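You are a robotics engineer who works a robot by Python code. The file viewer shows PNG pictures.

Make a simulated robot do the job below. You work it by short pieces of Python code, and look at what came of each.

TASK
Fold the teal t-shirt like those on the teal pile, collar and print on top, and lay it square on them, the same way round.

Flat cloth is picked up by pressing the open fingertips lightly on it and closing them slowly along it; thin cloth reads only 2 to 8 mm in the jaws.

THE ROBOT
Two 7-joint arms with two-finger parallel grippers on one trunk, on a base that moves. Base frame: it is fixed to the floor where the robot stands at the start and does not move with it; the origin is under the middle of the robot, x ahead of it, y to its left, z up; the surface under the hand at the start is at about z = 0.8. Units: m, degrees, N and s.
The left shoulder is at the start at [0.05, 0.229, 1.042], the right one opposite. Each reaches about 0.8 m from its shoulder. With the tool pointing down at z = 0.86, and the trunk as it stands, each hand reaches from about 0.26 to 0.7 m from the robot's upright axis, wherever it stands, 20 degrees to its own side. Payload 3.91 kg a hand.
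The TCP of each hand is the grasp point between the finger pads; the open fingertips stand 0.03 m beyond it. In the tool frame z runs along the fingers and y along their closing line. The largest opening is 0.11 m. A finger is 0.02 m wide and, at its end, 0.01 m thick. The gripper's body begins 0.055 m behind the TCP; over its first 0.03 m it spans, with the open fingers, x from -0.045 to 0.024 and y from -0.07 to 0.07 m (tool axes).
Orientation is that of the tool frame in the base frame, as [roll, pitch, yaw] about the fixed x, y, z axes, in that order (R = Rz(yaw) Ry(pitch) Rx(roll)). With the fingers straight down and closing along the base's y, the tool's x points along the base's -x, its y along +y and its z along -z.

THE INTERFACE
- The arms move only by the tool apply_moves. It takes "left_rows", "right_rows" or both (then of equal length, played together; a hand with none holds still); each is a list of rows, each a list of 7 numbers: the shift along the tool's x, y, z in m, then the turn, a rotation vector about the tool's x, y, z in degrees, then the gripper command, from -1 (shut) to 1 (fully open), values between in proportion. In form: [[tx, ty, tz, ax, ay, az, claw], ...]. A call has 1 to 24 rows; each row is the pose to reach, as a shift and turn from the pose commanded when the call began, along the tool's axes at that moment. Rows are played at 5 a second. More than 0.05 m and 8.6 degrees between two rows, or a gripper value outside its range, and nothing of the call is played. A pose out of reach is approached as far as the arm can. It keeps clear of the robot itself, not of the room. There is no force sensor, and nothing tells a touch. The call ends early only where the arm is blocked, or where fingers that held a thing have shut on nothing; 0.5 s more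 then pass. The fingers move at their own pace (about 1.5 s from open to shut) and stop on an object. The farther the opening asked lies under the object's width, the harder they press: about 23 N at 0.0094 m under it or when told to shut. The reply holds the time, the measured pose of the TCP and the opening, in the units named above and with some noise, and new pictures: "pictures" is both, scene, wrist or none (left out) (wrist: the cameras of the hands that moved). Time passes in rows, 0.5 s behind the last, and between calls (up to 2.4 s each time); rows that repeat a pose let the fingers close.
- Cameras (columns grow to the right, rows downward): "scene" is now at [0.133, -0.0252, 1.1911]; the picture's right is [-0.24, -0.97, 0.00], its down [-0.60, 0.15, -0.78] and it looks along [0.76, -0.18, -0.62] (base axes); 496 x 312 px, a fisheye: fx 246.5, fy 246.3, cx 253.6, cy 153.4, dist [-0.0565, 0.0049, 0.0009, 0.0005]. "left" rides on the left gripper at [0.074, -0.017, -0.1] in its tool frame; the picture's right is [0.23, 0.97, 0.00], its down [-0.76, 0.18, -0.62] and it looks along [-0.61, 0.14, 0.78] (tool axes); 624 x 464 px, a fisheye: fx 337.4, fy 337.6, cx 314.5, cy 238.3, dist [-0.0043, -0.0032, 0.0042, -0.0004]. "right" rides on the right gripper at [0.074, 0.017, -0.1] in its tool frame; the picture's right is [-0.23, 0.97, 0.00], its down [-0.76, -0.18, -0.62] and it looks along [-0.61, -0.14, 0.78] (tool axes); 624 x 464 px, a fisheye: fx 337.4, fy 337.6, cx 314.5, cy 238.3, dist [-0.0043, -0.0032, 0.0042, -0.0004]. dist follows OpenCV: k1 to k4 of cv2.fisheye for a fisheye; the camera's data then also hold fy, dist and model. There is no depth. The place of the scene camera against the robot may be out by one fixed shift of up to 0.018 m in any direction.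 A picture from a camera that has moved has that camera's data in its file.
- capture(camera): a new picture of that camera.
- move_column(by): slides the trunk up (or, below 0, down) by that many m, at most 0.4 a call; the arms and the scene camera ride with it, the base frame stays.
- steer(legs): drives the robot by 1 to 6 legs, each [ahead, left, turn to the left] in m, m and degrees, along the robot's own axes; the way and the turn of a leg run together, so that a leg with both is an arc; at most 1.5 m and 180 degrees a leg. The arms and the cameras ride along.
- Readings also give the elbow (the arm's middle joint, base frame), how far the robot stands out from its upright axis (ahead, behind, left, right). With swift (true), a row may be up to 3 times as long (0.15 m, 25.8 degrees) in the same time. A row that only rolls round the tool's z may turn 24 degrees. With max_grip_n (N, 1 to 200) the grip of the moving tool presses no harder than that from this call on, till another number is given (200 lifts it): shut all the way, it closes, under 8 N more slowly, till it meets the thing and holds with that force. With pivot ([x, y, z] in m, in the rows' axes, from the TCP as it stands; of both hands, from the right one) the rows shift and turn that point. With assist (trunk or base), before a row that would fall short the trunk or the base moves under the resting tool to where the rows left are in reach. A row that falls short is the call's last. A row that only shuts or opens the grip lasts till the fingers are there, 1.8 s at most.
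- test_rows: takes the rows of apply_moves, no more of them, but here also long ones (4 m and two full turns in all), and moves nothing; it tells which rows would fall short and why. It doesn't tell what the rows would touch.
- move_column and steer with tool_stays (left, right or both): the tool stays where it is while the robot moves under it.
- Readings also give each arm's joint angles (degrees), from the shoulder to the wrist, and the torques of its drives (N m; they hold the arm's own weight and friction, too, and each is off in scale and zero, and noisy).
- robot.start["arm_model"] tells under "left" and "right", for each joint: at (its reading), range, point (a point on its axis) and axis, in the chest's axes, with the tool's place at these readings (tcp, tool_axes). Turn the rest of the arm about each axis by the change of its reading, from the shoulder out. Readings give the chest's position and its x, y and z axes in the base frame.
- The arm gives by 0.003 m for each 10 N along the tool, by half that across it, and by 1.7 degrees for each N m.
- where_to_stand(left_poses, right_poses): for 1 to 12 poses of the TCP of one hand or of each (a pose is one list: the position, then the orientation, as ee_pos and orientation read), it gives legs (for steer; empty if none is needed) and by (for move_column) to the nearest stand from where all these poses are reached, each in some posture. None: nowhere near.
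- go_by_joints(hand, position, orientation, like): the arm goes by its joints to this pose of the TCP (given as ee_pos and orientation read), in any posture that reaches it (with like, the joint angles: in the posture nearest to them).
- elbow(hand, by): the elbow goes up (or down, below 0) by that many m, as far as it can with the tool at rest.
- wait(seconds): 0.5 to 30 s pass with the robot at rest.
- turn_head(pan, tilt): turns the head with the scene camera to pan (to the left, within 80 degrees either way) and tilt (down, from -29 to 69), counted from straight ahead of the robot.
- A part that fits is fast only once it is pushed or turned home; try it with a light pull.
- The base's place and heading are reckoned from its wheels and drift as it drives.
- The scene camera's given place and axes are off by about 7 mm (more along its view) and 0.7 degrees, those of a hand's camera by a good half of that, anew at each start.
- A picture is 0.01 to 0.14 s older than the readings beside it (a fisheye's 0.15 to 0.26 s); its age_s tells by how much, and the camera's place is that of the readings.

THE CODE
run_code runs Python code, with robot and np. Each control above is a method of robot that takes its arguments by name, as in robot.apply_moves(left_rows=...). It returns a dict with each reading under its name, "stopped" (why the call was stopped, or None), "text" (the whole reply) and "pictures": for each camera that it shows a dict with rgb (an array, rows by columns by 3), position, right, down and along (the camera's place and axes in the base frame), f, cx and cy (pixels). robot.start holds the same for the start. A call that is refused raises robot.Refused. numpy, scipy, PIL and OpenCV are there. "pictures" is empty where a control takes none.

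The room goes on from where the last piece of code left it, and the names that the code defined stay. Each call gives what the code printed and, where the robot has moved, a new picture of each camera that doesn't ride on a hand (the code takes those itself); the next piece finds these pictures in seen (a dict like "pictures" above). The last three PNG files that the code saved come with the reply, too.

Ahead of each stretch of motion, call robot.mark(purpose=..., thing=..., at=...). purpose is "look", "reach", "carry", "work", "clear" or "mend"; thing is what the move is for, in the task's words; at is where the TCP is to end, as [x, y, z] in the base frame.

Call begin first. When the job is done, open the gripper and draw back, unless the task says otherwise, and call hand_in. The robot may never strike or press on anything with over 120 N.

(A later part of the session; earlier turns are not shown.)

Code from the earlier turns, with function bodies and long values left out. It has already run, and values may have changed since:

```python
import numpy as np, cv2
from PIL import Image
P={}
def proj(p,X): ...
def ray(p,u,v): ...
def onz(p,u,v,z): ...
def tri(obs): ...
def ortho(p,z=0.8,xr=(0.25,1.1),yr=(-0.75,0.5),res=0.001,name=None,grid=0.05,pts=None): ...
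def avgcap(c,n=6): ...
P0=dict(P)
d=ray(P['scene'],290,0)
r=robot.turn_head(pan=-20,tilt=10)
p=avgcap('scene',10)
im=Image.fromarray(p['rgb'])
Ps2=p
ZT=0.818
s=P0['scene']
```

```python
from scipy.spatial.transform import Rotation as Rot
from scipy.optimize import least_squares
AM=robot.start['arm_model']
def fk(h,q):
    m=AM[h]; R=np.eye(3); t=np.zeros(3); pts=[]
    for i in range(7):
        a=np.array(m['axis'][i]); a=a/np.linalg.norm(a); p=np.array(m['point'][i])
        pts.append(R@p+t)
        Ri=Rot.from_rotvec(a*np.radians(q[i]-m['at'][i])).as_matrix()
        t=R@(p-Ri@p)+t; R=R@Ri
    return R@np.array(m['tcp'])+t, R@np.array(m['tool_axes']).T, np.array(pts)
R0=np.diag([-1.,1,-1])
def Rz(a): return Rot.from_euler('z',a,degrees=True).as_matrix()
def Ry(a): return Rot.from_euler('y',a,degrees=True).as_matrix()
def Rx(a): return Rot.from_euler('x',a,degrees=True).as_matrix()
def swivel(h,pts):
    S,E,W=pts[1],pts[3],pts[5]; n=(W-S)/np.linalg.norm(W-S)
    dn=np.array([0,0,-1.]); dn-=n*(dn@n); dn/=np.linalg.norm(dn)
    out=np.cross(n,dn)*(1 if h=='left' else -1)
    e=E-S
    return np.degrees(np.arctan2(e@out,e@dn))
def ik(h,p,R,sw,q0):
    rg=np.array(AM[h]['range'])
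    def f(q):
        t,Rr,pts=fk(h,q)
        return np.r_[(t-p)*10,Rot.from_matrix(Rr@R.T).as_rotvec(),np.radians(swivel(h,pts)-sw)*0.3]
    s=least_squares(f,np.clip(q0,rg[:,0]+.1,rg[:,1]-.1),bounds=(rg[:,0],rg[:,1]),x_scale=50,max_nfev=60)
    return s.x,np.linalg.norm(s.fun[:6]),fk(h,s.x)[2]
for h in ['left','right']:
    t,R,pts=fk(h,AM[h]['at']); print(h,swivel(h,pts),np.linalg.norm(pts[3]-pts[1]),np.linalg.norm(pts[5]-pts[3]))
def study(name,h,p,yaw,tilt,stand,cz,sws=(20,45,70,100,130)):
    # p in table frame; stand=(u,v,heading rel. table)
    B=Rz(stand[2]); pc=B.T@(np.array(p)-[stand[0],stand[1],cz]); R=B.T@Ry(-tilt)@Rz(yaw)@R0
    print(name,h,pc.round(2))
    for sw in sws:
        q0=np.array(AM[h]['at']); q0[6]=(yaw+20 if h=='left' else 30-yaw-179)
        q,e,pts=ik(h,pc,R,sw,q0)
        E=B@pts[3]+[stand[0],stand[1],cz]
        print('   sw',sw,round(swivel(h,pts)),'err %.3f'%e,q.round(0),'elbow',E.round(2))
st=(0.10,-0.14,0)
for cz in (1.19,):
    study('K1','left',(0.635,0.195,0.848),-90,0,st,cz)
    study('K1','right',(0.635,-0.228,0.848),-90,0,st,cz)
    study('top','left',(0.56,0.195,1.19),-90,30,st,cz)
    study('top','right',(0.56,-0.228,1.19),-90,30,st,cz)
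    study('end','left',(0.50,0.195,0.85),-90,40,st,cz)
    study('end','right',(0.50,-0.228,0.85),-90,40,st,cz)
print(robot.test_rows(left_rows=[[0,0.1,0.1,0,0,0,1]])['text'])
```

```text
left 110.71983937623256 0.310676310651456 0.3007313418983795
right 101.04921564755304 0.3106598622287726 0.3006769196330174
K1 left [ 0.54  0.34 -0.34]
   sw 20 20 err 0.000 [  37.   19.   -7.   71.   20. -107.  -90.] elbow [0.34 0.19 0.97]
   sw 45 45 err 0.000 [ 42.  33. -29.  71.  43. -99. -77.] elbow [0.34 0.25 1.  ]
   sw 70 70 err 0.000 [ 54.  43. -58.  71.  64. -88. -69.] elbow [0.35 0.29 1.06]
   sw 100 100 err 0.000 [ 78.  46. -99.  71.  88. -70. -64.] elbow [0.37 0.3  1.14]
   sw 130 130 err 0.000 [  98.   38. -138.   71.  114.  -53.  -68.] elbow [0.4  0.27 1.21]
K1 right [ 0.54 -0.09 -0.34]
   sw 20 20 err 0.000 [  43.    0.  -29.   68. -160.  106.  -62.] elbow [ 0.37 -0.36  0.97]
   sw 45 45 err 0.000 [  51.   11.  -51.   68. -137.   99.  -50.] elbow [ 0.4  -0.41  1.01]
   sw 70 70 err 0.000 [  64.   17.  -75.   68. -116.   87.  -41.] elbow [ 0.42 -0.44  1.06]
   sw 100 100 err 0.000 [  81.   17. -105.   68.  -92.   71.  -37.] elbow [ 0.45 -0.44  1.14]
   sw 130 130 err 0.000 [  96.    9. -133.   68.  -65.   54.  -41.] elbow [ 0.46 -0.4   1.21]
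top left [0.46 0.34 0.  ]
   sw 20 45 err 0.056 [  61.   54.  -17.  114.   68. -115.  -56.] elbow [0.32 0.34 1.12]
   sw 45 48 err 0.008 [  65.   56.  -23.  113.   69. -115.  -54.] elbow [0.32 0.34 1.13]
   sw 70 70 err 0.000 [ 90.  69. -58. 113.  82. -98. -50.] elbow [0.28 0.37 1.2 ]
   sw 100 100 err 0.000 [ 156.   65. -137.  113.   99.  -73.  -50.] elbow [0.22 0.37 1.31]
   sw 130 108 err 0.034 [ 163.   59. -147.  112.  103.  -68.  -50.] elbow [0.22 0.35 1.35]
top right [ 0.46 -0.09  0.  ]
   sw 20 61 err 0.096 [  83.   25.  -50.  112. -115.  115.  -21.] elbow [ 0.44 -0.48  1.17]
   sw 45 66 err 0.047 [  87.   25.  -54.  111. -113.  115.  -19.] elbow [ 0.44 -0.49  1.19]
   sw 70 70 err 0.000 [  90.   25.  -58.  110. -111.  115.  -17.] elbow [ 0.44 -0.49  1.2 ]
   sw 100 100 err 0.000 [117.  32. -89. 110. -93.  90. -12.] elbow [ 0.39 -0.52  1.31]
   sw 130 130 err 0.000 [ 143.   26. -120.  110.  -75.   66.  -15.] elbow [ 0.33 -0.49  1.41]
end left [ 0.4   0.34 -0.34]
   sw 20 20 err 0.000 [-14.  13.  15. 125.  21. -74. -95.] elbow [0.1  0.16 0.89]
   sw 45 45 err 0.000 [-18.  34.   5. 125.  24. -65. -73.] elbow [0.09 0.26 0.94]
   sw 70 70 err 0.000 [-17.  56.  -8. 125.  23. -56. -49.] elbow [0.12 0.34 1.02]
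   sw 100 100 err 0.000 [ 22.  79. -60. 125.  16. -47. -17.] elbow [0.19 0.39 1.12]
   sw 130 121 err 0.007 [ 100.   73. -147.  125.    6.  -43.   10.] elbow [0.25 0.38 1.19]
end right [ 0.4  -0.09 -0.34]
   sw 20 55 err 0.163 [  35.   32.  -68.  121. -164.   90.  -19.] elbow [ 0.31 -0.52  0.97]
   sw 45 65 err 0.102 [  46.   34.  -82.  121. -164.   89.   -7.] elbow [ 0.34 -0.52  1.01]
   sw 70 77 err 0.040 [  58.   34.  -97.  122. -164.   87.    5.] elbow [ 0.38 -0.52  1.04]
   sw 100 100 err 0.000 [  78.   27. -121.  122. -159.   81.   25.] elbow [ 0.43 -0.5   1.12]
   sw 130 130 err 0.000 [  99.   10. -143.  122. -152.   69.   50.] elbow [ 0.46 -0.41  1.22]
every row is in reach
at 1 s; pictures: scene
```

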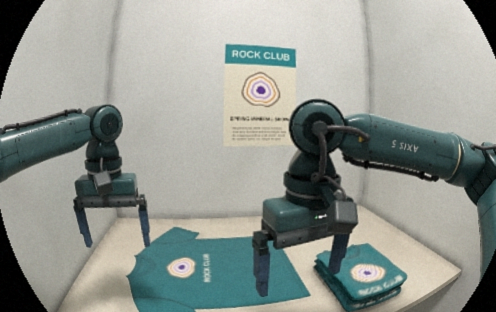

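```python
def segd(a,b,c,d):
    t=np.linspace(0,1,12)[:,None]; A=a+(b-a)*t; C=c+(d-c)*t
    return np.linalg.norm(A[:,None]-C[None],axis=-1).min()
def ev(h,p,yaw,tilt,phi,stand,cz,sw,lean=0):
    B=Rz(stand[2]); pc=B.T@(np.array(p)-[stand[0],stand[1],cz]); R=B.T@Rz(-phi)@Ry(-tilt)@Rx(lean)@Rz(yaw)@R0
    q0=np.array(AM[h]['at']); q0[6]=(yaw+20 if h=='left' else 30-yaw-179)
    q,e,pts=ik(h,pc,R,sw,q0)
    return q,e,pts@B.T+[stand[0],stand[1],cz]
def show(name,pl,pr,yl,yr,tilt,phi,stand,cz,sw=(90,95),tl=None):
    a=ev('left',pl,yl,tilt if tl is None else tl,phi,stand,cz,sw[0]); b=ev('right',pr,yr,tilt,phi,stand,cz,sw[1])
    print('%-6s L e%.3f'%(name,a[1]),a[0].round(0),a[2][3].round(2),'| R e%.3f'%b[1],b[0].round(0),b[2][3].round(2),'d%.2f'%segd(a[2][3],a[2][5],b[2][3],b[2][5]))
np.set_printoptions(suppress=True,linewidth=220)
def seq(stand,cz,phi,ur,vr):
    print('--',stand,cz,phi)
    a=np.array([np.sin(np.radians(phi)),np.cos(np.radians(phi)),0]); n=np.array([a[1],-a[0],0]); Z=np.array([0,0,1.])
    r=np.array([ur,vr,0.85]); l=r+0.42*a
    show('K1',(0.635,0.195,0.848),(0.635,-0.228,0.848),-90,-90,0,0,stand,cz)
    show('top',l+0.34*Z,r+0.34*Z,-90,-90,15,phi,stand,cz)
    show('rev',l+0.16*Z+0.16*n,r+0.16*Z+0.16*n,-90,-90,30,phi,stand,cz)
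    show('end',l,r,-90,-90,40,phi,stand,cz)
    m=(l+r)/2
    show('mid',m+0.015*n,m+0.16*n,0,-180,0,phi,stand,cz)
seq((0.11,-0.17,10),1.16,0,0.56,-0.228)
seq((0.11,-0.17,10),1.16,12,0.52,-0.21)
seq((0.13,-0.17,0),1.16,12,0.52,-0.21)
for stand in [(0.11,-0.17,10),(0.11,-0.17,0),(0.05,-0.17,-15),(0.02,-0.2,-15),(0.0,-0.17,-25)]:
    print('--',stand)
    show('p0',(0.68,-0.30,1.11),(0.68,-0.45,1.11),-90,-270,20,0,stand,1.16)
    show('p1',(0.47,-0.30,0.90),(0.47,-0.45,0.90),-90,-270,45,0,stand,1.16)
```

```text
-- (0.11, -0.17, 10) 1.16 0
K1     L e0.000 [ 76.  34. -89.  61.  83. -79. -73.] [0.35 0.26 1.1 ] | R e0.000 [ 81.  31. -99.  84. -97.  76. -26.] [ 0.49 -0.48  1.11] d0.42
top    L e0.000 [122.  51. -96.  89. 103. -96. -61.] [0.26 0.32 1.27] | R e0.000 [119.  36. -85. 103. -77. 102. -11.] [ 0.45 -0.51  1.29] d0.42
rev    L e0.000 [ 92.  39. -90.  70.  79. -64. -66.] [0.34 0.28 1.17] | R e0.000 [  96.   34.  -96.   91. -113.   77.  -19.] [ 0.49 -0.5   1.19] d0.42
end    L e0.000 [ 54.  64. -78. 111.  36. -47. -37.] [0.2  0.35 1.07] | R e0.000 [  77.   37. -110.  122. -155.   84.   20.] [ 0.48 -0.51  1.09] d0.42
mid    L e0.000 [ 78.  22. -95.  85.  80. -79.  54.] [0.39 0.21 1.1 ] | R e0.183 [ 77. -21. -90.   8. -97.  70.  39.] [ 0.45 -0.21  1.1 ] d0.09
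-- (0.11, -0.17, 10) 1.16 12
K1     L e0.000 [ 76.  34. -89.  61.  83. -79. -73.] [0.35 0.26 1.1 ] | R e0.000 [ 81.  31. -99.  84. -97.  76. -26.] [ 0.49 -0.48  1.11] d0.42
top    L e0.000 [118.  44. -95.  74. 103. -95. -81.] [0.29 0.3  1.27] | R e0.000 [117.  32. -80. 107. -75. 108.   9.] [ 0.46 -0.49  1.29] d0.42
rev    L e0.000 [ 92.  28. -90.  52.  90. -61. -88.] [0.38 0.24 1.17] | R e0.000 [  96.   36.  -95.  101. -115.   86.   -2.] [ 0.48 -0.51  1.19] d0.42
end    L e0.000 [ 59.  60. -80.  97.  56. -38. -65.] [0.22 0.34 1.08] | R e0.000 [  78.   25. -113.  122. -147.   97.   38.] [ 0.49 -0.45  1.09] d0.42
mid    L e0.000 [ 78.  23. -95.  84.  80. -79.  41.] [0.38 0.21 1.1 ] | R e0.130 [ 78. -20. -89.   8. -97.  73.  50.] [ 0.45 -0.22  1.1 ] d0.11
-- (0.13, -0.17, 0) 1.16 12
K1     L e0.000 [ 70.  56. -83.  81.  80. -79. -65.] [0.36 0.3  1.1 ] | R e0.000 [  82.   17. -100.   77.  -95.   76.  -29.] [ 0.48 -0.47  1.11] d0.42
top    L e0.000 [ 135.   62. -111.   90.  107.  -94.  -76.] [0.3  0.32 1.27] | R e0.000 [114.  20. -77. 103. -77. 107.   7.] [ 0.45 -0.49  1.29] d0.42
rev    L e0.000 [ 92.  52. -91.  75.  84. -62. -77.] [0.39 0.29 1.17] | R e0.000 [  95.   23.  -94.   95. -115.   85.   -4.] [ 0.47 -0.5   1.19] d0.42
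end    L e0.000 [ 20.  74. -41. 109.  51. -39. -62.] [0.23 0.35 1.07] | R e0.000 [  79.   14. -114.  118. -146.   95.   35.] [ 0.48 -0.46  1.09] d0.42
mid    L e0.000 [ 76.  40. -94. 100.  77. -80.  50.] [0.42 0.24 1.1 ] | R e0.256 [  78.  -23. -100.   20.  -90.   65.   56.] [ 0.45 -0.26  1.1 ] d0.11
-- (0.11, -0.17, 10)
p0     L e0.223 [103. -23. -84.  42.  81. -77. -34.] [ 0.41 -0.03  1.23] | R e0.000 [ 125.   63. -113.   95.  -87.   82.  130.] [ 0.38 -0.63  1.24] d0.19
p1     L e0.000 [  78.  -21. -107.   95.   35.  -95.   21.] [ 0.41 -0.02  1.1 ] | R e0.231 [ 109.  116. -143.  144. -158.   42.  150.] [ 0.14 -0.69  1.1 ] d0.19
-- (0.11, -0.17, 0)
p0     L e0.000 [103. -20. -82.  35.  77. -91. -35.] [ 0.44 -0.07  1.23] | R e0.000 [ 112.   48. -100.   85.  -88.   82.  127.] [ 0.37 -0.61  1.24] d0.15
p1     L e0.000 [  78.  -13. -106.  101.   36. -100.   27.] [ 0.45 -0.03  1.09] | R e0.046 [  15.   82.  -48.  144. -164.   61.  167.] [ 0.19 -0.7   1.11] d0.15
-- (0.05, -0.17, -15)
p0     L e0.000 [102.  -0. -85.  42.  78. -91. -33.] [ 0.44 -0.06  1.23] | R e0.000 [104.   8. -93.  37. -86.  81. 104.] [ 0.32 -0.5   1.23] d0.15
p1     L e0.000 [  79.    6. -103.  105.   35. -101.   27.] [ 0.45 -0.03  1.09] | R e0.000 [  78.   54. -102.  123. -154.   57.  167.] [ 0.17 -0.68  1.11] d0.15
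-- (0.02, -0.2, -15)
p0     L e0.000 [102.   1. -86.  37.  79. -89. -40.] [ 0.42 -0.08  1.23] | R e0.039 [102. -10. -87.   8. -90.  80.  92.] [ 0.31 -0.44  1.22] d0.15
p1     L e0.000 [  79.   13. -102.  108.   33.  -98.   23.] [ 0.43 -0.02  1.09] | R e0.000 [  80.   45. -103.  118. -152.   59.  169.] [ 0.18 -0.69  1.11] d0.15
-- (0.0, -0.17, -25)
p0     L e0.000 [102.  12. -88.  42.  78. -90. -36.] [ 0.43 -0.07  1.23] | R e0.337 [  98.  -17.  -65.    8. -113.   64.   90.] [ 0.25 -0.42  1.21] d0.16
p1     L e0.000 [  78.   20. -101.  108.   34. -100.   26.] [ 0.44 -0.03  1.09] | R e0.000 [  81.   33. -102.  103. -144.   50.  158.] [ 0.13 -0.65  1.11] d0.15
at 1 s; pictures: none, as the robot has not moved
```

```python
def brief(r):
    print('stopped:',r['stopped'],'t',r['time_s'])
    for h in ['left','right']:
        print(h,r[h+'_ee_pos'],r[h+'_orientation'],'gap',r[h+'_finger_gap'],'\n   q',r[h+'_joint angles'],'\n   tau',r[h+'_joint torques'],'elbowT',T(r[h+'_elbow']).round(3))
    print('base',r['robot x, y, heading'],'chest',r['chest position'],'out',r['stands out'])
TH=-10.0
def T(p): return Rz(-TH)@np.array(p,float)   # base -> table
def Bf(p): return Rz(TH)@np.array(p,float)   # table -> base
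robot.mark(purpose='reach',thing='teal t-shirt',at=[0.66,0.08,0.85])
r=robot.turn_head(pan=-2,tilt=48)
r=robot.steer(legs=[[0.078,-0.18,0]]); brief(r)
r=robot.move_column(by=0.12,tool_stays='both'); brief(r); last=r
def tp(p):
    q=dict(p)
    for k in ['position','right','down','along']: q[k]=T(p[k])
    return q
def snap(c,n=6): return tp(avgcap(c,n))
def big(p,name,s=3):
    im=Image.fromarray(p['rgb']); im.resize((im.width*s,im.height*s),Image.LANCZOS).save(name)
P1={c:snap(c) for c in ['scene','left','right']}
for c in P1: ortho(P1[c],z=ZT,xr=(0.35,1.1),yr=(-0.72,0.42),name='o_'+c+'.png')
```

```text
stopped: None t 5.1
left [0.6077, -0.1136, 1.0465] [-179.8, -0.3, 179.8] gap 0.11 
   q [119.3, 12.8, -103.6, 62.7, 118.6, -97.6, 48.0] 
   tau [13.99, 0.78, 4.31, -2.38, -0.05, 0.08, -0.02] elbowT [0.375 0.163 1.188]
right [0.4429, -0.3876, 1.0478] [179.7, 0.2, 179.8] gap 0.11 
   q [133.5, 50.8, -104.0, 113.1, -57.4, 97.9, -118.4] 
   tau [10.05, -3.74, 7.45, -1.8, -0.08, -0.06, -0.02] elbowT [ 0.393 -0.581  1.184]
base [0.0829, -0.1866, 0.2] chest [0.079, -0.1836, 1.0422] out [0.58, 0.3, 0.35, 0.52]
stopped: None t 7.4
left [0.6077, -0.1142, 1.0455] [-179.8, -0.4, 179.9] gap 0.11 
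   q [110.2, 16.3, -108.7, 74.0, 112.6, -83.8, 53.0] 
   tau [15.3, -0.54, 5.08, -1.86, 0.01, -0.02, -0.03] elbowT [0.389 0.185 1.26 ]
right [0.4435, -0.3879, 1.0468] [179.8, 0.2, 179.8] gap 0.11 
   q [122.4, 54.0, -111.8, 123.8, -71.9, 83.9, -114.4] 
   tau [10.68, -2.74, 8.24, -0.93, 0.01, 0.04, -0.06] elbowT [ 0.409 -0.591  1.261]
base [0.083, -0.1868, 0.2] chest [0.0787, -0.1842, 1.1619] out [0.58, 0.3, 0.37, 0.53]
at 7 s; pictures: scene, o_scene.png, o_left.png, o_right.png
```

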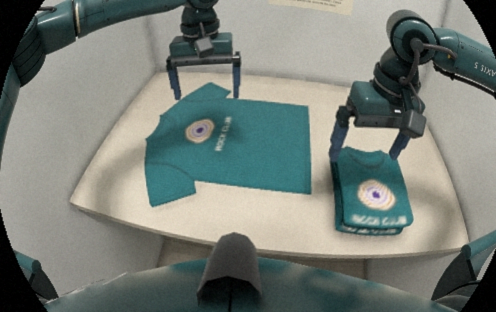

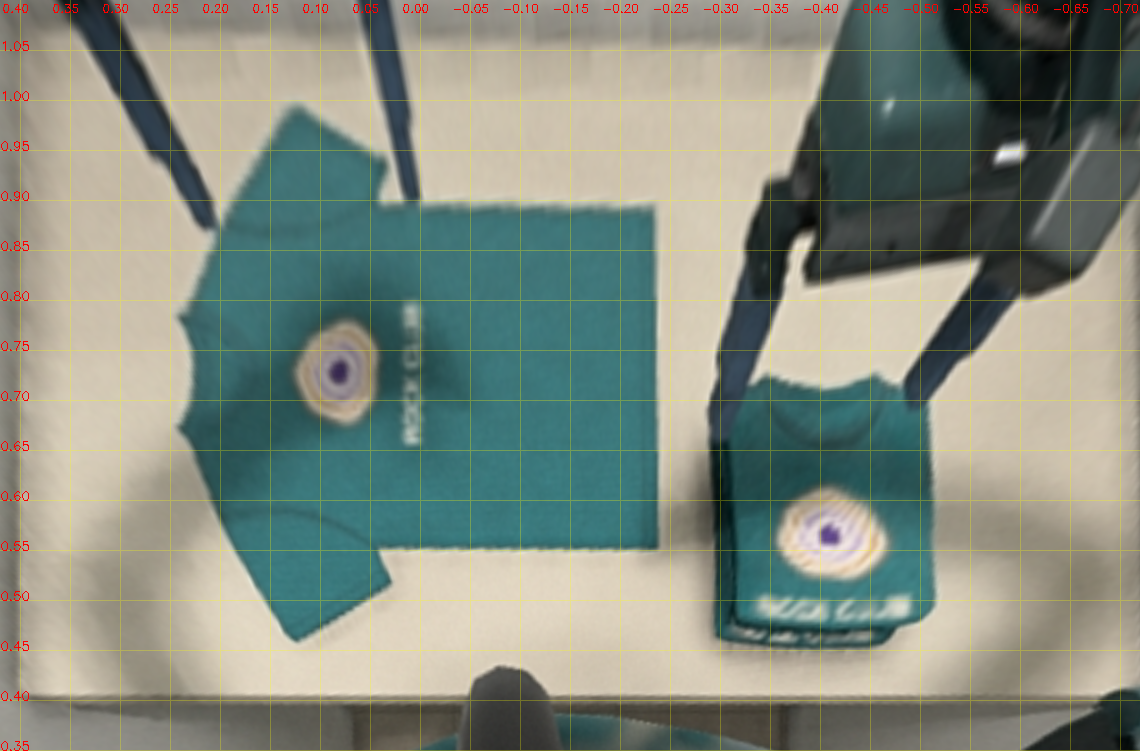

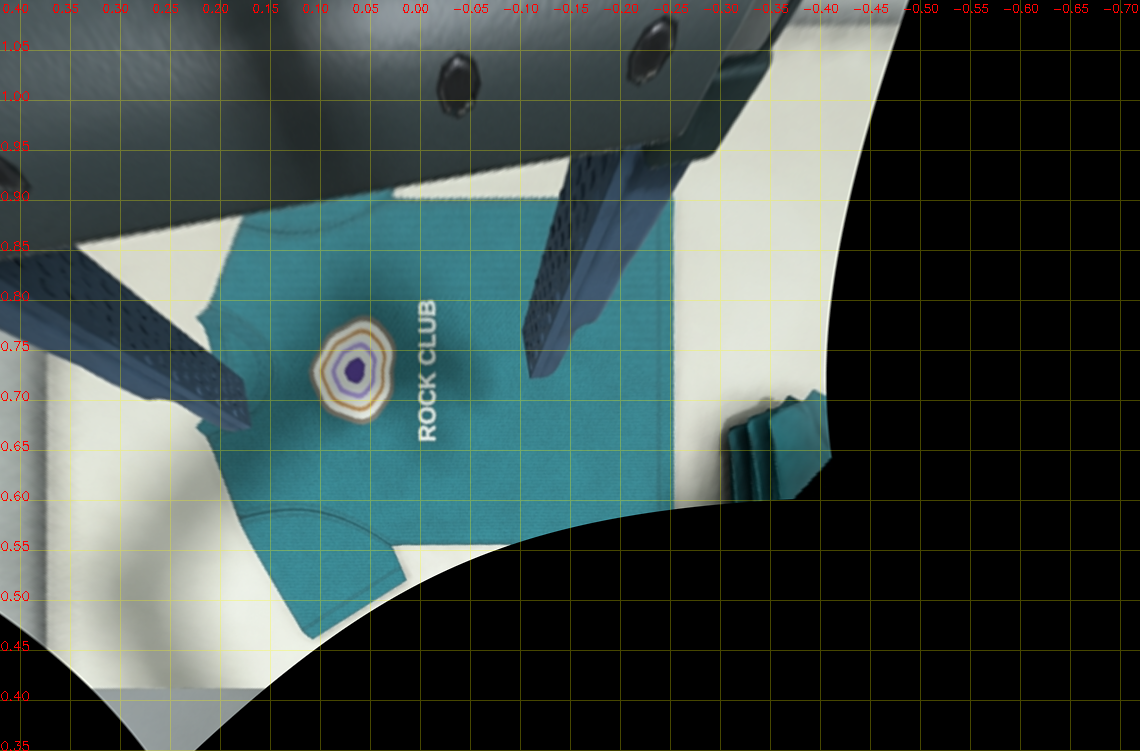

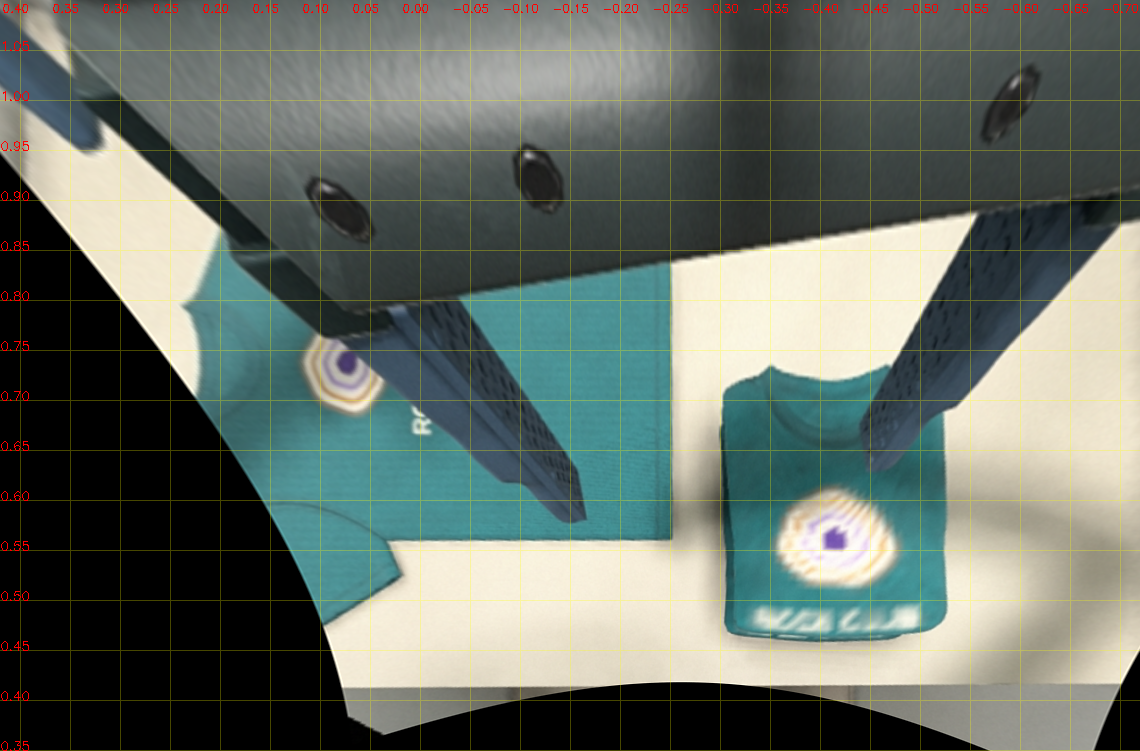

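```python
P0t={c:tp(P0[c]) for c in P0}
def blob(p,X,rad=10):
    uv=proj(p,X); u,v=int(uv[0]),int(uv[1]); a=p['rgb'][v-rad:v+rad+1,u-rad:u+rad+1].astype(float)
    w=np.clip(np.minimum(a[...,2]-a[...,1],a[...,0]-a[...,1]+25)-15,0,None)
    w=w*(w>0.5*w.max())
    yy,xx=np.mgrid[-rad:rad+1,-rad:rad+1]
    return (p,u+(w*xx).sum()/w.sum(),v+(w*yy).sum()/w.sum())
sh=[0.73,0.072,ZT]; pl=[0.545,-0.398,0.857]
print('shirt left-left',tri([blob(P0t['left'],sh,14),blob(P1['left'],sh,14)]))
print('shirt left-right',tri([blob(P1['right'],sh,10),blob(P1['left'],sh,14)]))
print('shirt scene-scene',tri([blob(P0t['scene'],sh,7),blob(P1['scene'],sh,7)]))
print('pile right-right',tri([blob(P0t['right'],pl,16),blob(P1['right'],pl,16)]))
print('pile scene-scene',tri([blob(P0t['scene'],pl,8),blob(P1['scene'],pl,8)]))
a=ortho(P1['right'],z=0.857,xr=(0.42,0.74),yr=(-0.56,-0.24),res=0.0005,grid=0.02)
b=ortho(P1['scene'],z=0.857,xr=(0.42,0.74),yr=(-0.56,-0.24),res=0.0005,grid=0.02)
Image.fromarray(np.hstack([a,b])).save('a.png')
big(P1['left'],'b.png',2); big(P1['scene'],'c.png',3)
```

```text
shirt left-left (array([0.73284173, 0.07097991, 0.81114869]), [np.float64(4.953321655820367e-05), np.float64(5.39305811697378e-05)])
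shirt left-right (array([0.72863228, 0.06596763, 0.8241419 ]), [np.float64(0.002863312899014697), np.float64(0.002863344193307906)])
shirt scene-scene (array([0.74958445, 0.0913327 , 0.79819444]), [np.float64(0.0007128473358176973), np.float64(0.000712015896569917)])
pile right-right (array([ 0.5471898 , -0.4032302 ,  0.84996073]), [np.float64(0.00024158049265727885), np.float64(0.00024084897896216857)])
pile scene-scene (array([ 0.55083875, -0.39628082,  0.83945144]), [np.float64(0.0015829981022853188), np.float64(0.0015836044678457367)])
at 7 s; pictures: a.png, b.png, c.png
```

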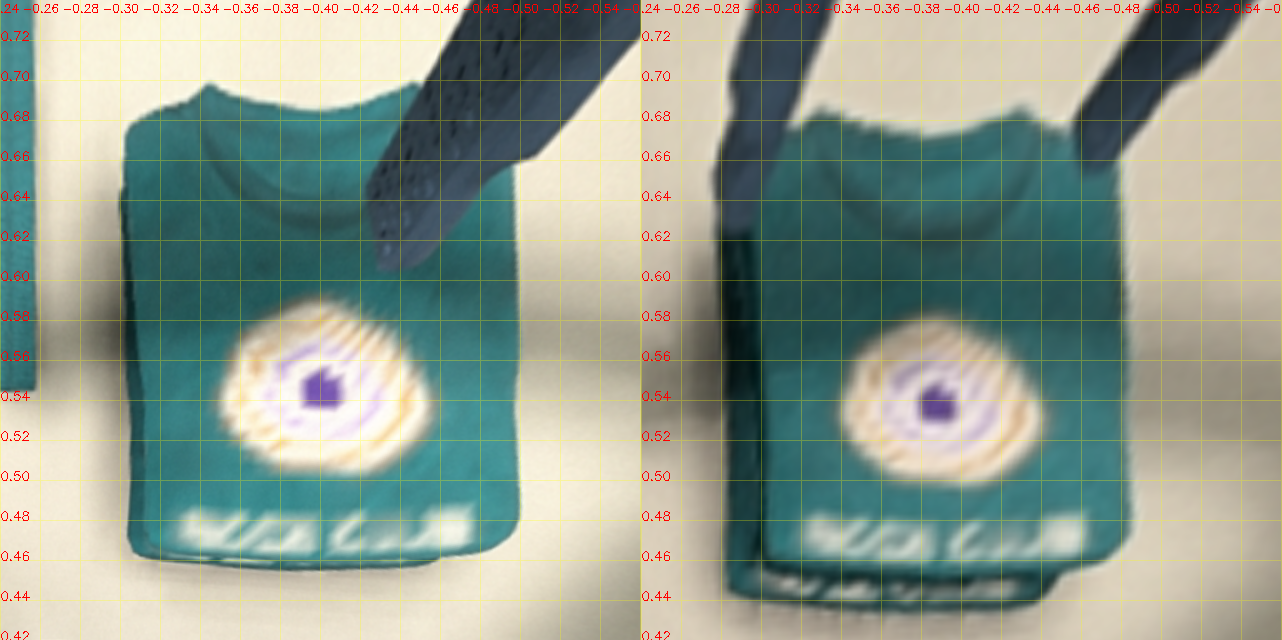

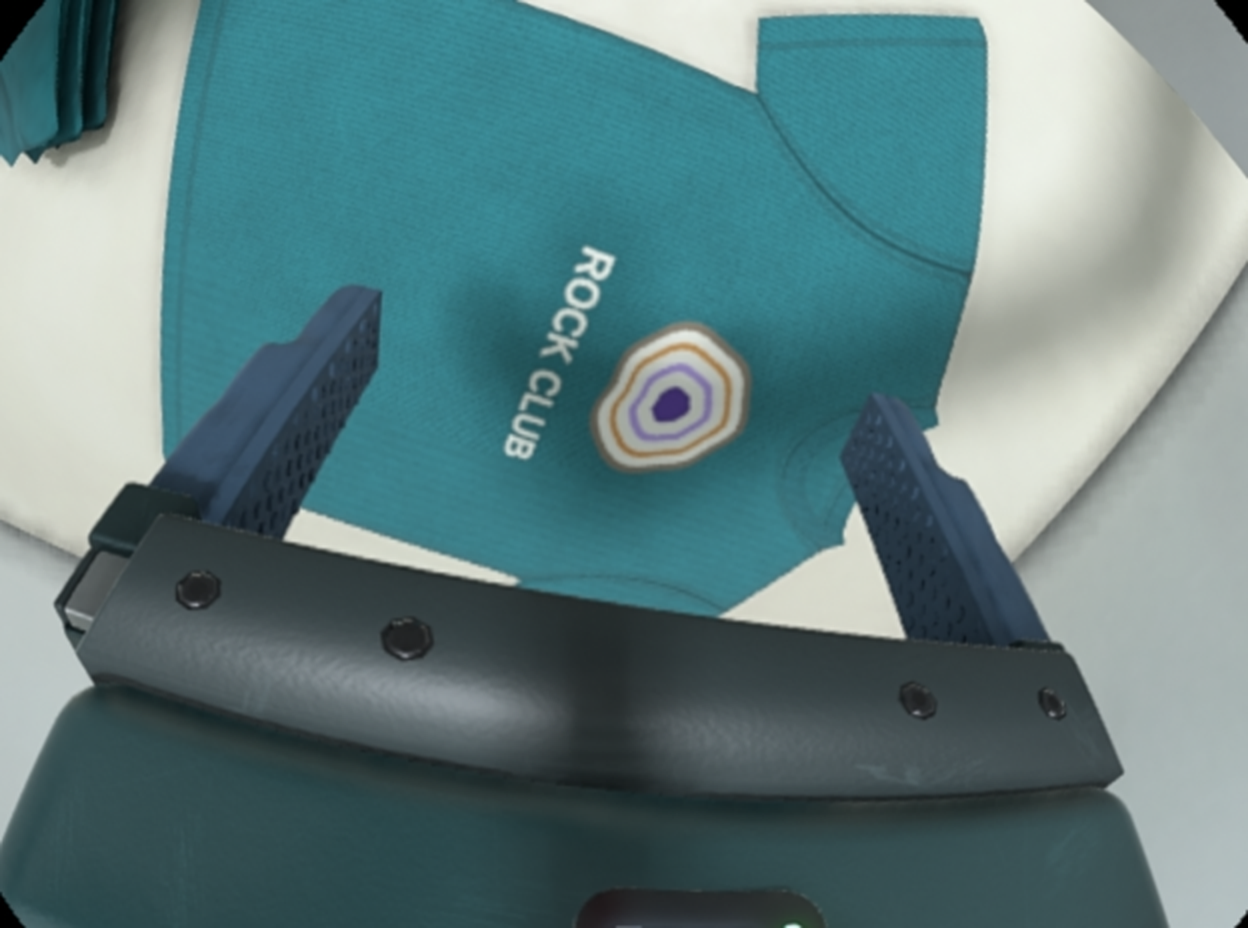

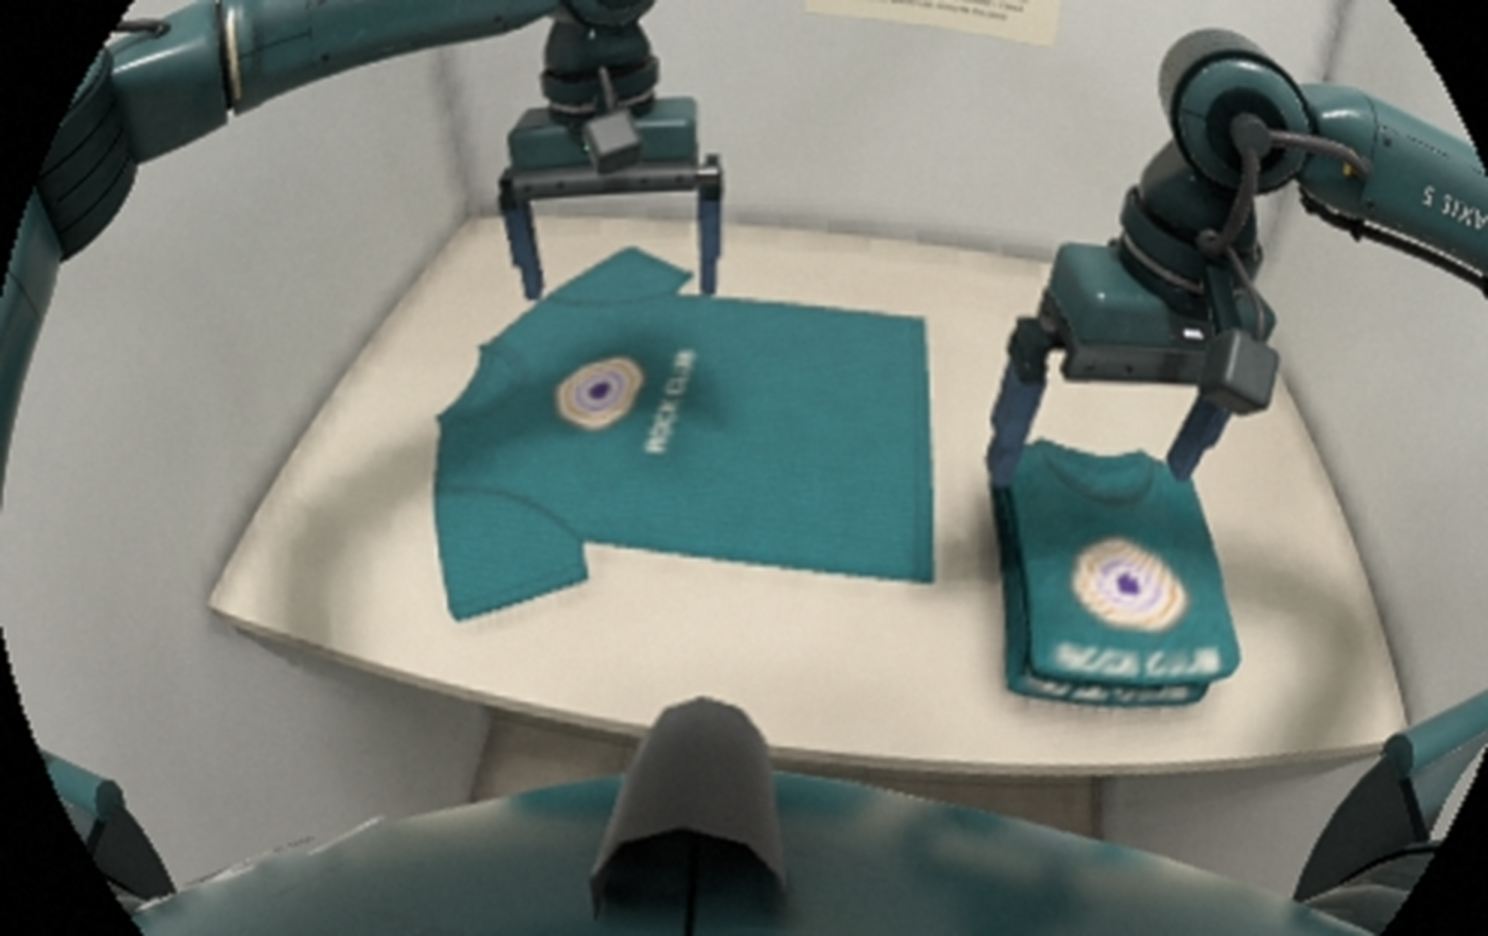

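```python
from scipy.spatial.transform import Slerp
def meas(r,h):
    return T(r[h+'_ee_pos']), Rz(-TH)@Rot.from_euler('xyz',r[h+'_orientation'],degrees=True).as_matrix()
CMD={h:list(meas(last,h))+[0.11] for h in ['left','right']}
def ori(yaw,tilt=0,phi=0,lean=0): return Rz(-phi)@Ry(-tilt)@Rx(lean)@Rz(yaw)@R0
def claw(g): return float(np.clip(2*g/0.11-1,-1,1))
def mkrows(h,poses):
    p0,Rc,_=CMD[h]
    return [list(map(float,np.r_[Rc.T@(np.array(p)-p0),np.degrees(Rot.from_matrix(Rc.T@R).as_rotvec()),claw(g)])) for p,R,g in poses]
def ease(n,k=0.5):
    t=np.arange(1,n+1)/n; return (1-k)*t+k*(3*t**2-2*t**3)
def line(a,b,n,k=0.5):
    sl=Slerp([0,1],Rot.from_matrix([a[1],b[1]]))
    return [(np.array(a[0])+(np.array(b[0])-np.array(a[0]))*s,sl(min(s,1)).as_matrix(),a[2]+(b[2]-a[2])*s) for s in ease(n,k)]
def play(L=None,R=None,test=False,**kw):
    global last
    a={}
    if L is not None: a['left_rows']=mkrows('left',L)
    if R is not None: a['right_rows']=mkrows('right',R)
    if test:
        r=robot.test_rows(**a); print(r['text']); return r
    r=robot.apply_moves(**a,**kw); last=r
    for h,S in (('left',L),('right',R)):
        if S is not None:
            CMD[h]=[np.array(S[-1][0],float),S[-1][1],S[-1][2]]
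    rep(r); return r
def rep(r):
    print('stopped:',r['stopped'],'t',r['time_s'],'chest',r['chest position'])
    for h in ['left','right']:
        p,Rm=meas(r,h)
        print(h,p.round(4),'dp',((p-CMD[h][0])*1000).round(1),'dR',np.degrees(Rot.from_matrix(Rm@CMD[h][1].T).as_rotvec()).round(1),'gap',r[h+'_finger_gap'],'elbow',T(r[h+'_elbow']).round(3),'\n   q',r[h+'_joint angles'],'tau',r[h+'_joint torques'])
L=line(CMD['left'],((0.638,0.187,0.915),ori(-90),0.05),16)
R=line(CMD['right'],((0.638,-0.232,0.915),ori(-90),0.05),16)
play(L,R,test=True)
robot.mark(purpose='reach',thing='teal t-shirt, near fold line at shoulder and hem',at=list(Bf((0.638,0.187,0.848))))
play(L,R)
P2={c:snap(c) for c in ['scene','left','right']}
big(P2['left'],'a.png',2); big(P2['right'],'b.png',2)
a=ortho(P2['left'],z=ZT,xr=(0.45,0.85),yr=(-0.05,0.3),res=0.0006,grid=0.02)
b=ortho(P2['right'],z=ZT,xr=(0.45,0.85),yr=(-0.42,-0.07),res=0.0006,grid=0.02)
Image.fromarray(np.hstack([a,b])).save('c.png')
```

```text
every row is in reach
stopped: None t 11.2 chest [0.0792, -0.1841, 1.1627]
left [0.6387 0.1873 0.9161] dp [0.7 0.3 1.1] dR [ 0.1 -0.1 -0.2] gap 0.049 elbow [0.356 0.267 1.171] 
   q [93.1, 33.6, -107.6, 64.9, 99.1, -76.8, -70.4] tau [14.31, -1.05, 4.52, -1.06, -0.05, -0.04, -0.05]
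right [ 0.6374 -0.2318  0.9155] dp [-0.6  0.2  0.5] dR [0.  0.  0.2] gap 0.049 elbow [ 0.493 -0.469  1.22 ] 
   q [103.8, 29.0, -121.2, 87.7, -75.8, 66.8, -27.6] tau [15.02, 0.6, 8.39, -0.52, -0.09, -0.09, -0.07]
at 11 s; pictures: scene, a.png, b.png, c.png
```

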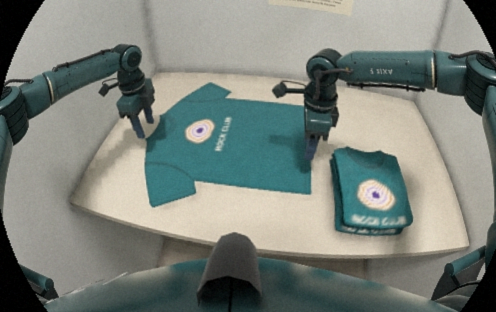

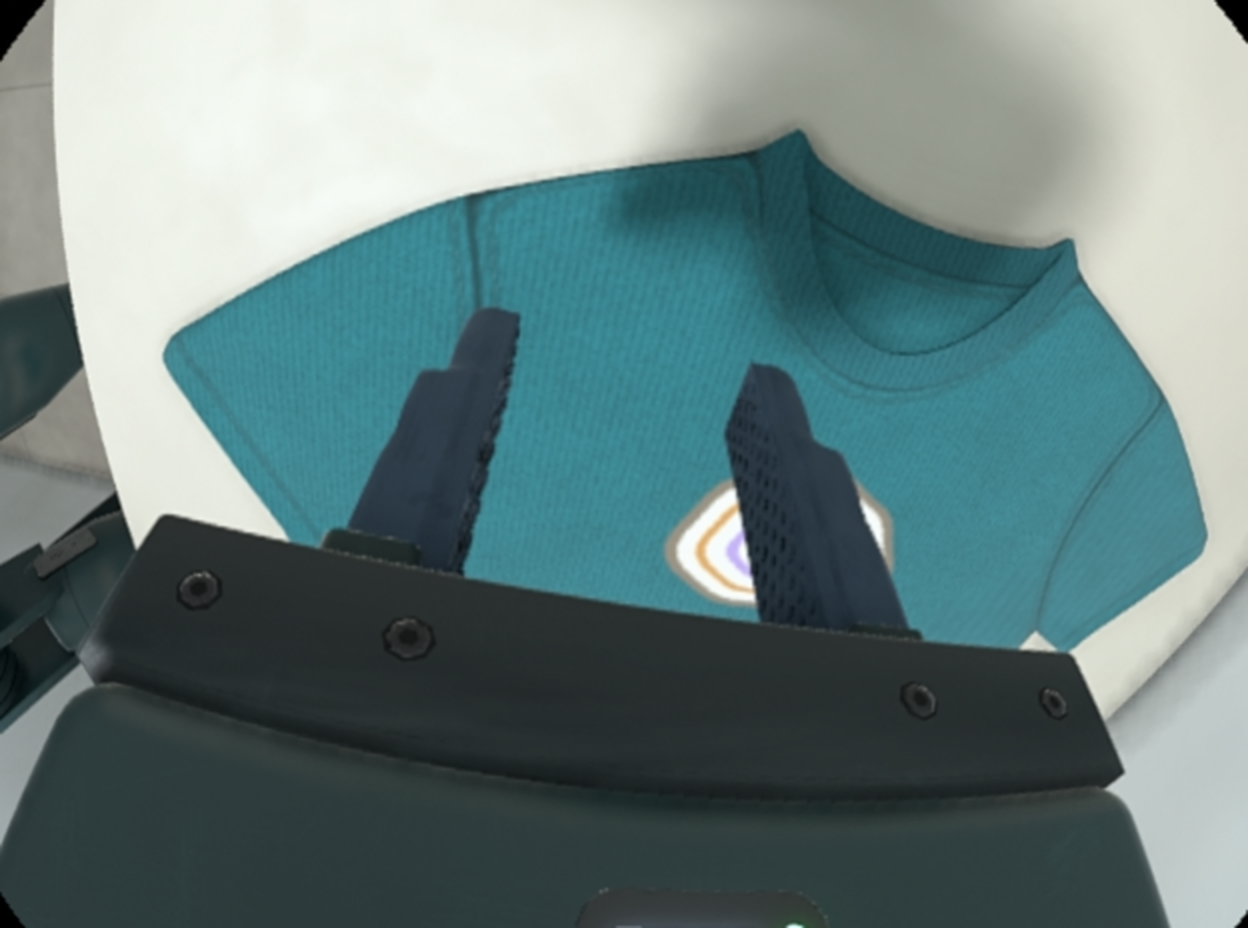

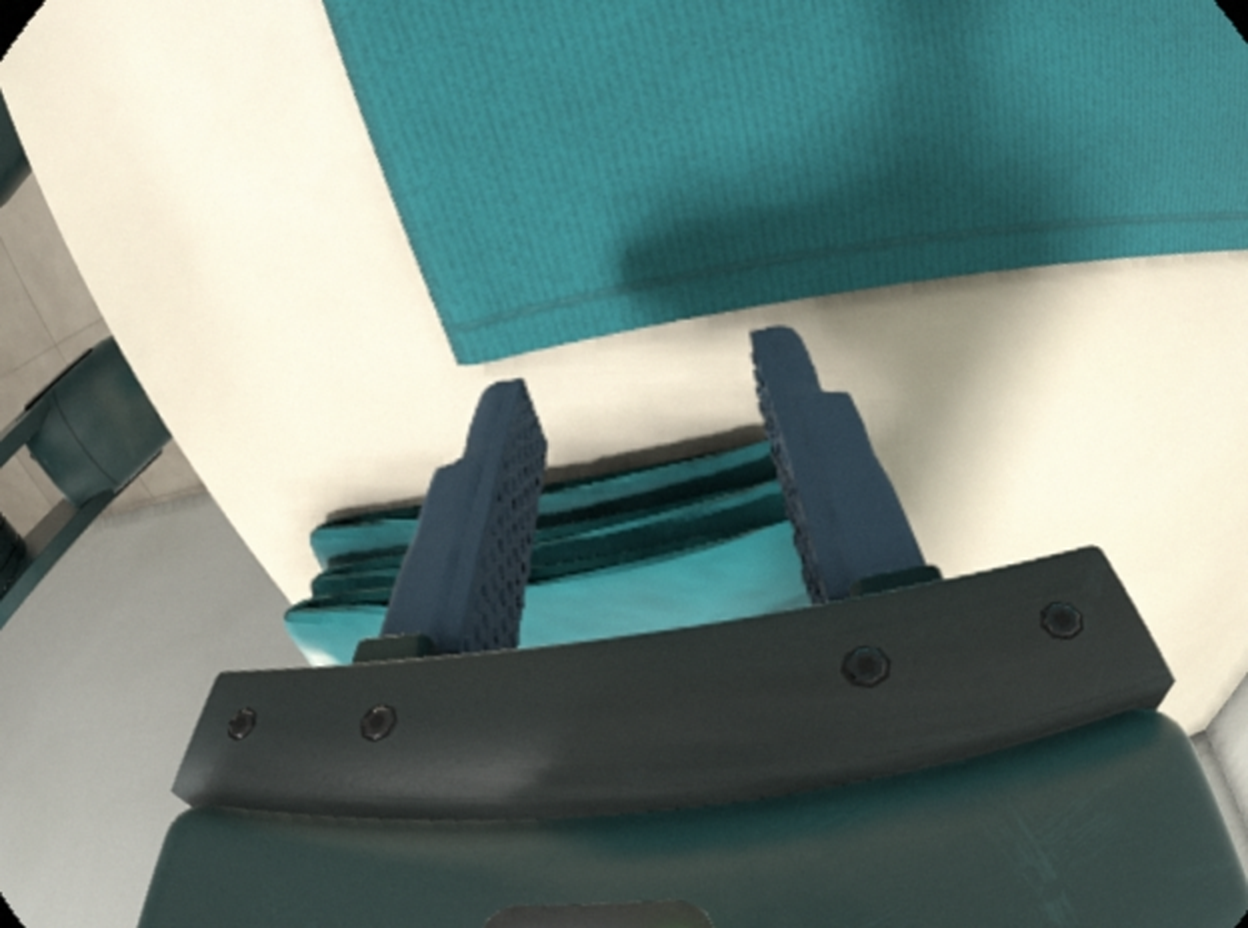

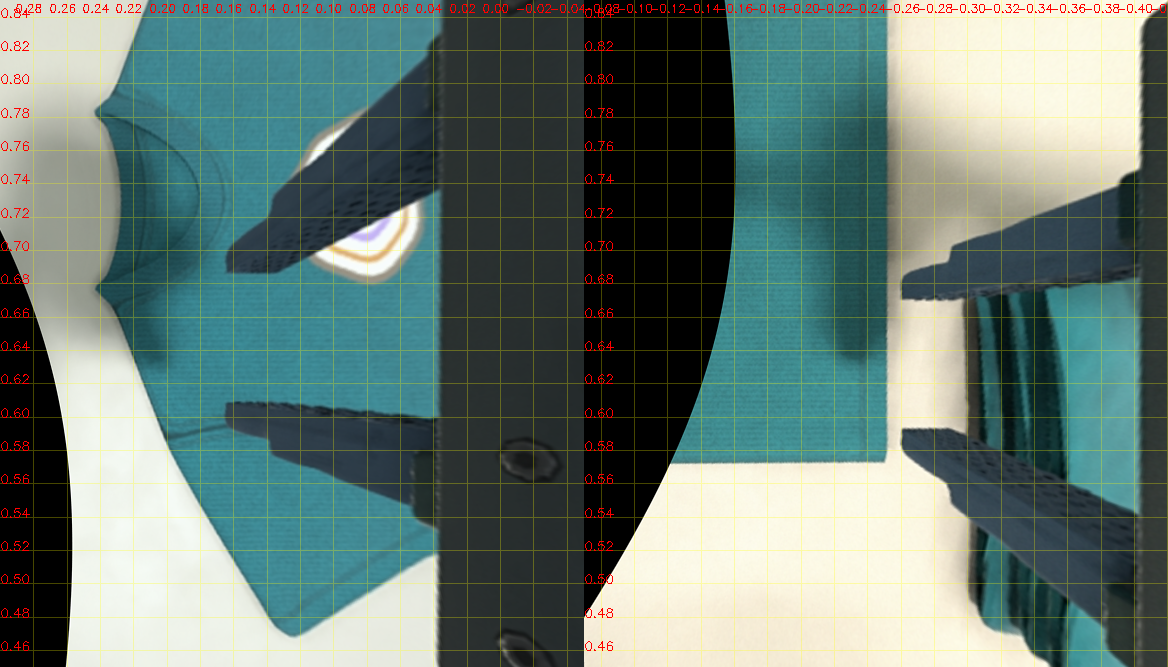

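```python
def px(U,V,s): return ((U+.5)/s-.5,(V+.5)/s-.5)
OBS=[]
def add(p,cam,st,s,d):
    for k,(U,V) in d.items(): OBS.append((p,cam,st,k,px(U,V,s)))
add(P0t['left'],'left',0,2,dict(so=(595,47),si=(365,102),un=(376,174),cn=(641,465),cf=(580,579),hf=(35,491),pr=(373,453),sn=(637,315),FL=(1072,208)))
add(P0t['right'],'right',0,2,dict(hn=(474,451),so=(1064,298)))
add(P1['left'],'left',1,2,dict(si=(760,17),un=(757,94),sn=(971,273),cn=(937,426),cf=(843,543),pr=(672,404),uf=(519,583)))
add(P2['left'],'left',1,2,dict(cn=(800,130),cf=(1073,239),sn=(471,196),so=(165,352),fo=(1207,540),uf=(1037,632)))
add(P2['right'],'right',1,2,dict(hn=(459,364)))
for k,q in dict(si=(0.525,0.018),un=(0.560,0.033),hn=(0.561,-0.251),cf=(0.794,0.238),pr=(0.737,0.072)).items():
    OBS.append((P1['right'],'right',1,k,tuple(proj(P1['right'],[q[0],q[1],0.818]))))
add(P1['scene'],'scene',1,3,dict(so=(457,621),si=(588,579),un=(583,541),hn=(934,582),hf=(924,319),cn=(438,416),cf=(479,346),pr=(599,391),fo=(632,247),fi=(692,274),FL=(210,604)))
add(P0t['scene'],'scene',0,3,dict(so=(543,608),si=(679,546),un=(664,517),hn=(1008,499),cn=(458,433),cf=(485,373),pr=(628,392),fo=(614,281),fi=(684,296),FL=(218,648)))
for p,cam,st,X,rad in [(P0t['right'],'right',0,pl,16),(P1['right'],'right',1,pl,16),(P0t['scene'],'scene',0,pl,8),(P1['scene'],'scene',1,pl,8)]:
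    OBS.append((p,cam,st,'pile',blob(p,X,rad)[1:]))
names=sorted({o[3] for o in OBS}); cams=['scene','left','right']
def corr(p,c):
    A=np.array([p['right'],p['down'],p['along']]).T
    q=dict(p); q['position']=p['position']+A@c[:3]; A2=A@Rot.from_rotvec(c[3:]).as_matrix()
    q['right'],q['down'],q['along']=A2.T; return q
def odo(p,o):
    q=dict(p); Rr=Rz(o[2]); q['position']=Rr@p['position']+[o[0],o[1],0]
    for k in ['right','down','along']: q[k]=Rr@p[k]
    return q
X0=np.array([onz(*[(o[0],*o[4]) for o in OBS if o[3]==n][0],0.805)[:2] for n in names])
def unpack(x): return x[:18].reshape(3,6),x[18:21],x[21],x[22],x[23:].reshape(-1,2)
def res(x):
    C,o,z,zp,X=unpack(x); out=[]
    for p,cam,st,k,uv in OBS:
        q=corr(p,C[cams.index(cam)])
        if st==0: q=odo(q,o)
        zz=zp if k=='pile' else (z-0.003 if k=='FL' else z)
        out+=list((proj(q,[*X[names.index(k)],zz])-uv)/(1.0 if cam=='scene' else 1.8))
    out+=list(C[0,:3]/0.009)+list(C[0,3:]/0.009)+list(C[1:,:3].ravel()/0.003)+list(C[1:,3:].ravel()/0.006)+list(o/[0.004,0.004,0.3])
    return np.array(out)
s=least_squares(res,np.r_[np.zeros(21),0.805,0.845,X0.ravel()],x_scale=0.01,loss='soft_l1')
C,o,z,zp,X=unpack(s.x); cov=np.linalg.inv(s.jac.T@s.jac)
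print('z',z,np.sqrt(cov[21,21]),'zp',zp,np.sqrt(cov[22,22]),'rms',np.sqrt(np.mean(s.fun**2))); print((C*[1e3,1e3,1e3,57,57,57]).round(1),o)
for n,q in zip(names,X): print(n,q.round(4))
CAL=dict(zip(cams,C))
```

```text
z 0.8078108749385163 0.0031986458157115846 zp 0.8551576544582866 0.0061483258155863914 rms 0.44860877776618363
[[ 6.3 -0.7 -6.8  0.2  0.6 -0.5]
 [-0.3  3.4  2.6 -0.2  0.2  0.1]
 [-3.5 -0.2  0.7  0.1 -0.2 -0.4]] [ 0.00235047 -0.00351291  0.03269539]
FL [0.4111 0.3957]
cf [0.7954 0.2379]
cn [0.6823 0.2372]
fi [0.9594 0.0259]
fo [1.016  0.1209]
hf [ 0.9158 -0.2524]
hn [ 0.5644 -0.2539]
pile [ 0.5449 -0.4066]
pr [0.74  0.073]
si [0.5244 0.0194]
sn [0.5878 0.1931]
so [0.4639 0.1172]
uf [0.9239 0.0334]
un [0.56   0.0346]
at 11 s; pictures: none, as the robot has not moved
```

```python
ZT=0.807
def snap(c,n=5): return corr(tp(avgcap(c,n)),CAL[c])
UF=0.645; VL=0.198; VR=-0.238
L=line(CMD['left'],((UF,VL,0.850),ori(-90),0.05),4); L+=line(L[-1],((UF,VL,0.837),ori(-90),0.05),3)
R=line(CMD['right'],((UF,VR,0.850),ori(-90),0.05),4); R+=line(R[-1],((UF,VR,0.837),ori(-90),0.05),3)
play(L,R)
P3={c:snap(c) for c in ['left','right']}
big(P3['left'],'a.png',2); big(P3['right'],'b.png',2)
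```

```text
stopped: None t 13.0 chest [0.0791, -0.1841, 1.1626]
left [0.6454 0.198  0.8381] dp [ 0.4 -0.   1.1] dR [-0.  -0.1 -0.1] gap 0.049 elbow [0.367 0.251 1.131] 
   q [84.8, 29.6, -109.4, 55.3, 99.0, -69.3, -75.4] tau [15.55, 0.5, 4.15, -0.47, -0.12, 0.07, 0.0]
right [ 0.6446 -0.2373  0.8382] dp [-0.4  0.7  1.2] dR [-0.1 -0.   0.2] gap 0.049 elbow [ 0.502 -0.454  1.179] 
   q [95.6, 26.2, -124.8, 81.6, -79.1, 59.1, -29.2] tau [14.95, -0.36, 7.64, -0.63, -0.12, -0.25, -0.07]
at 13 s; pictures: scene, a.png, b.png
```

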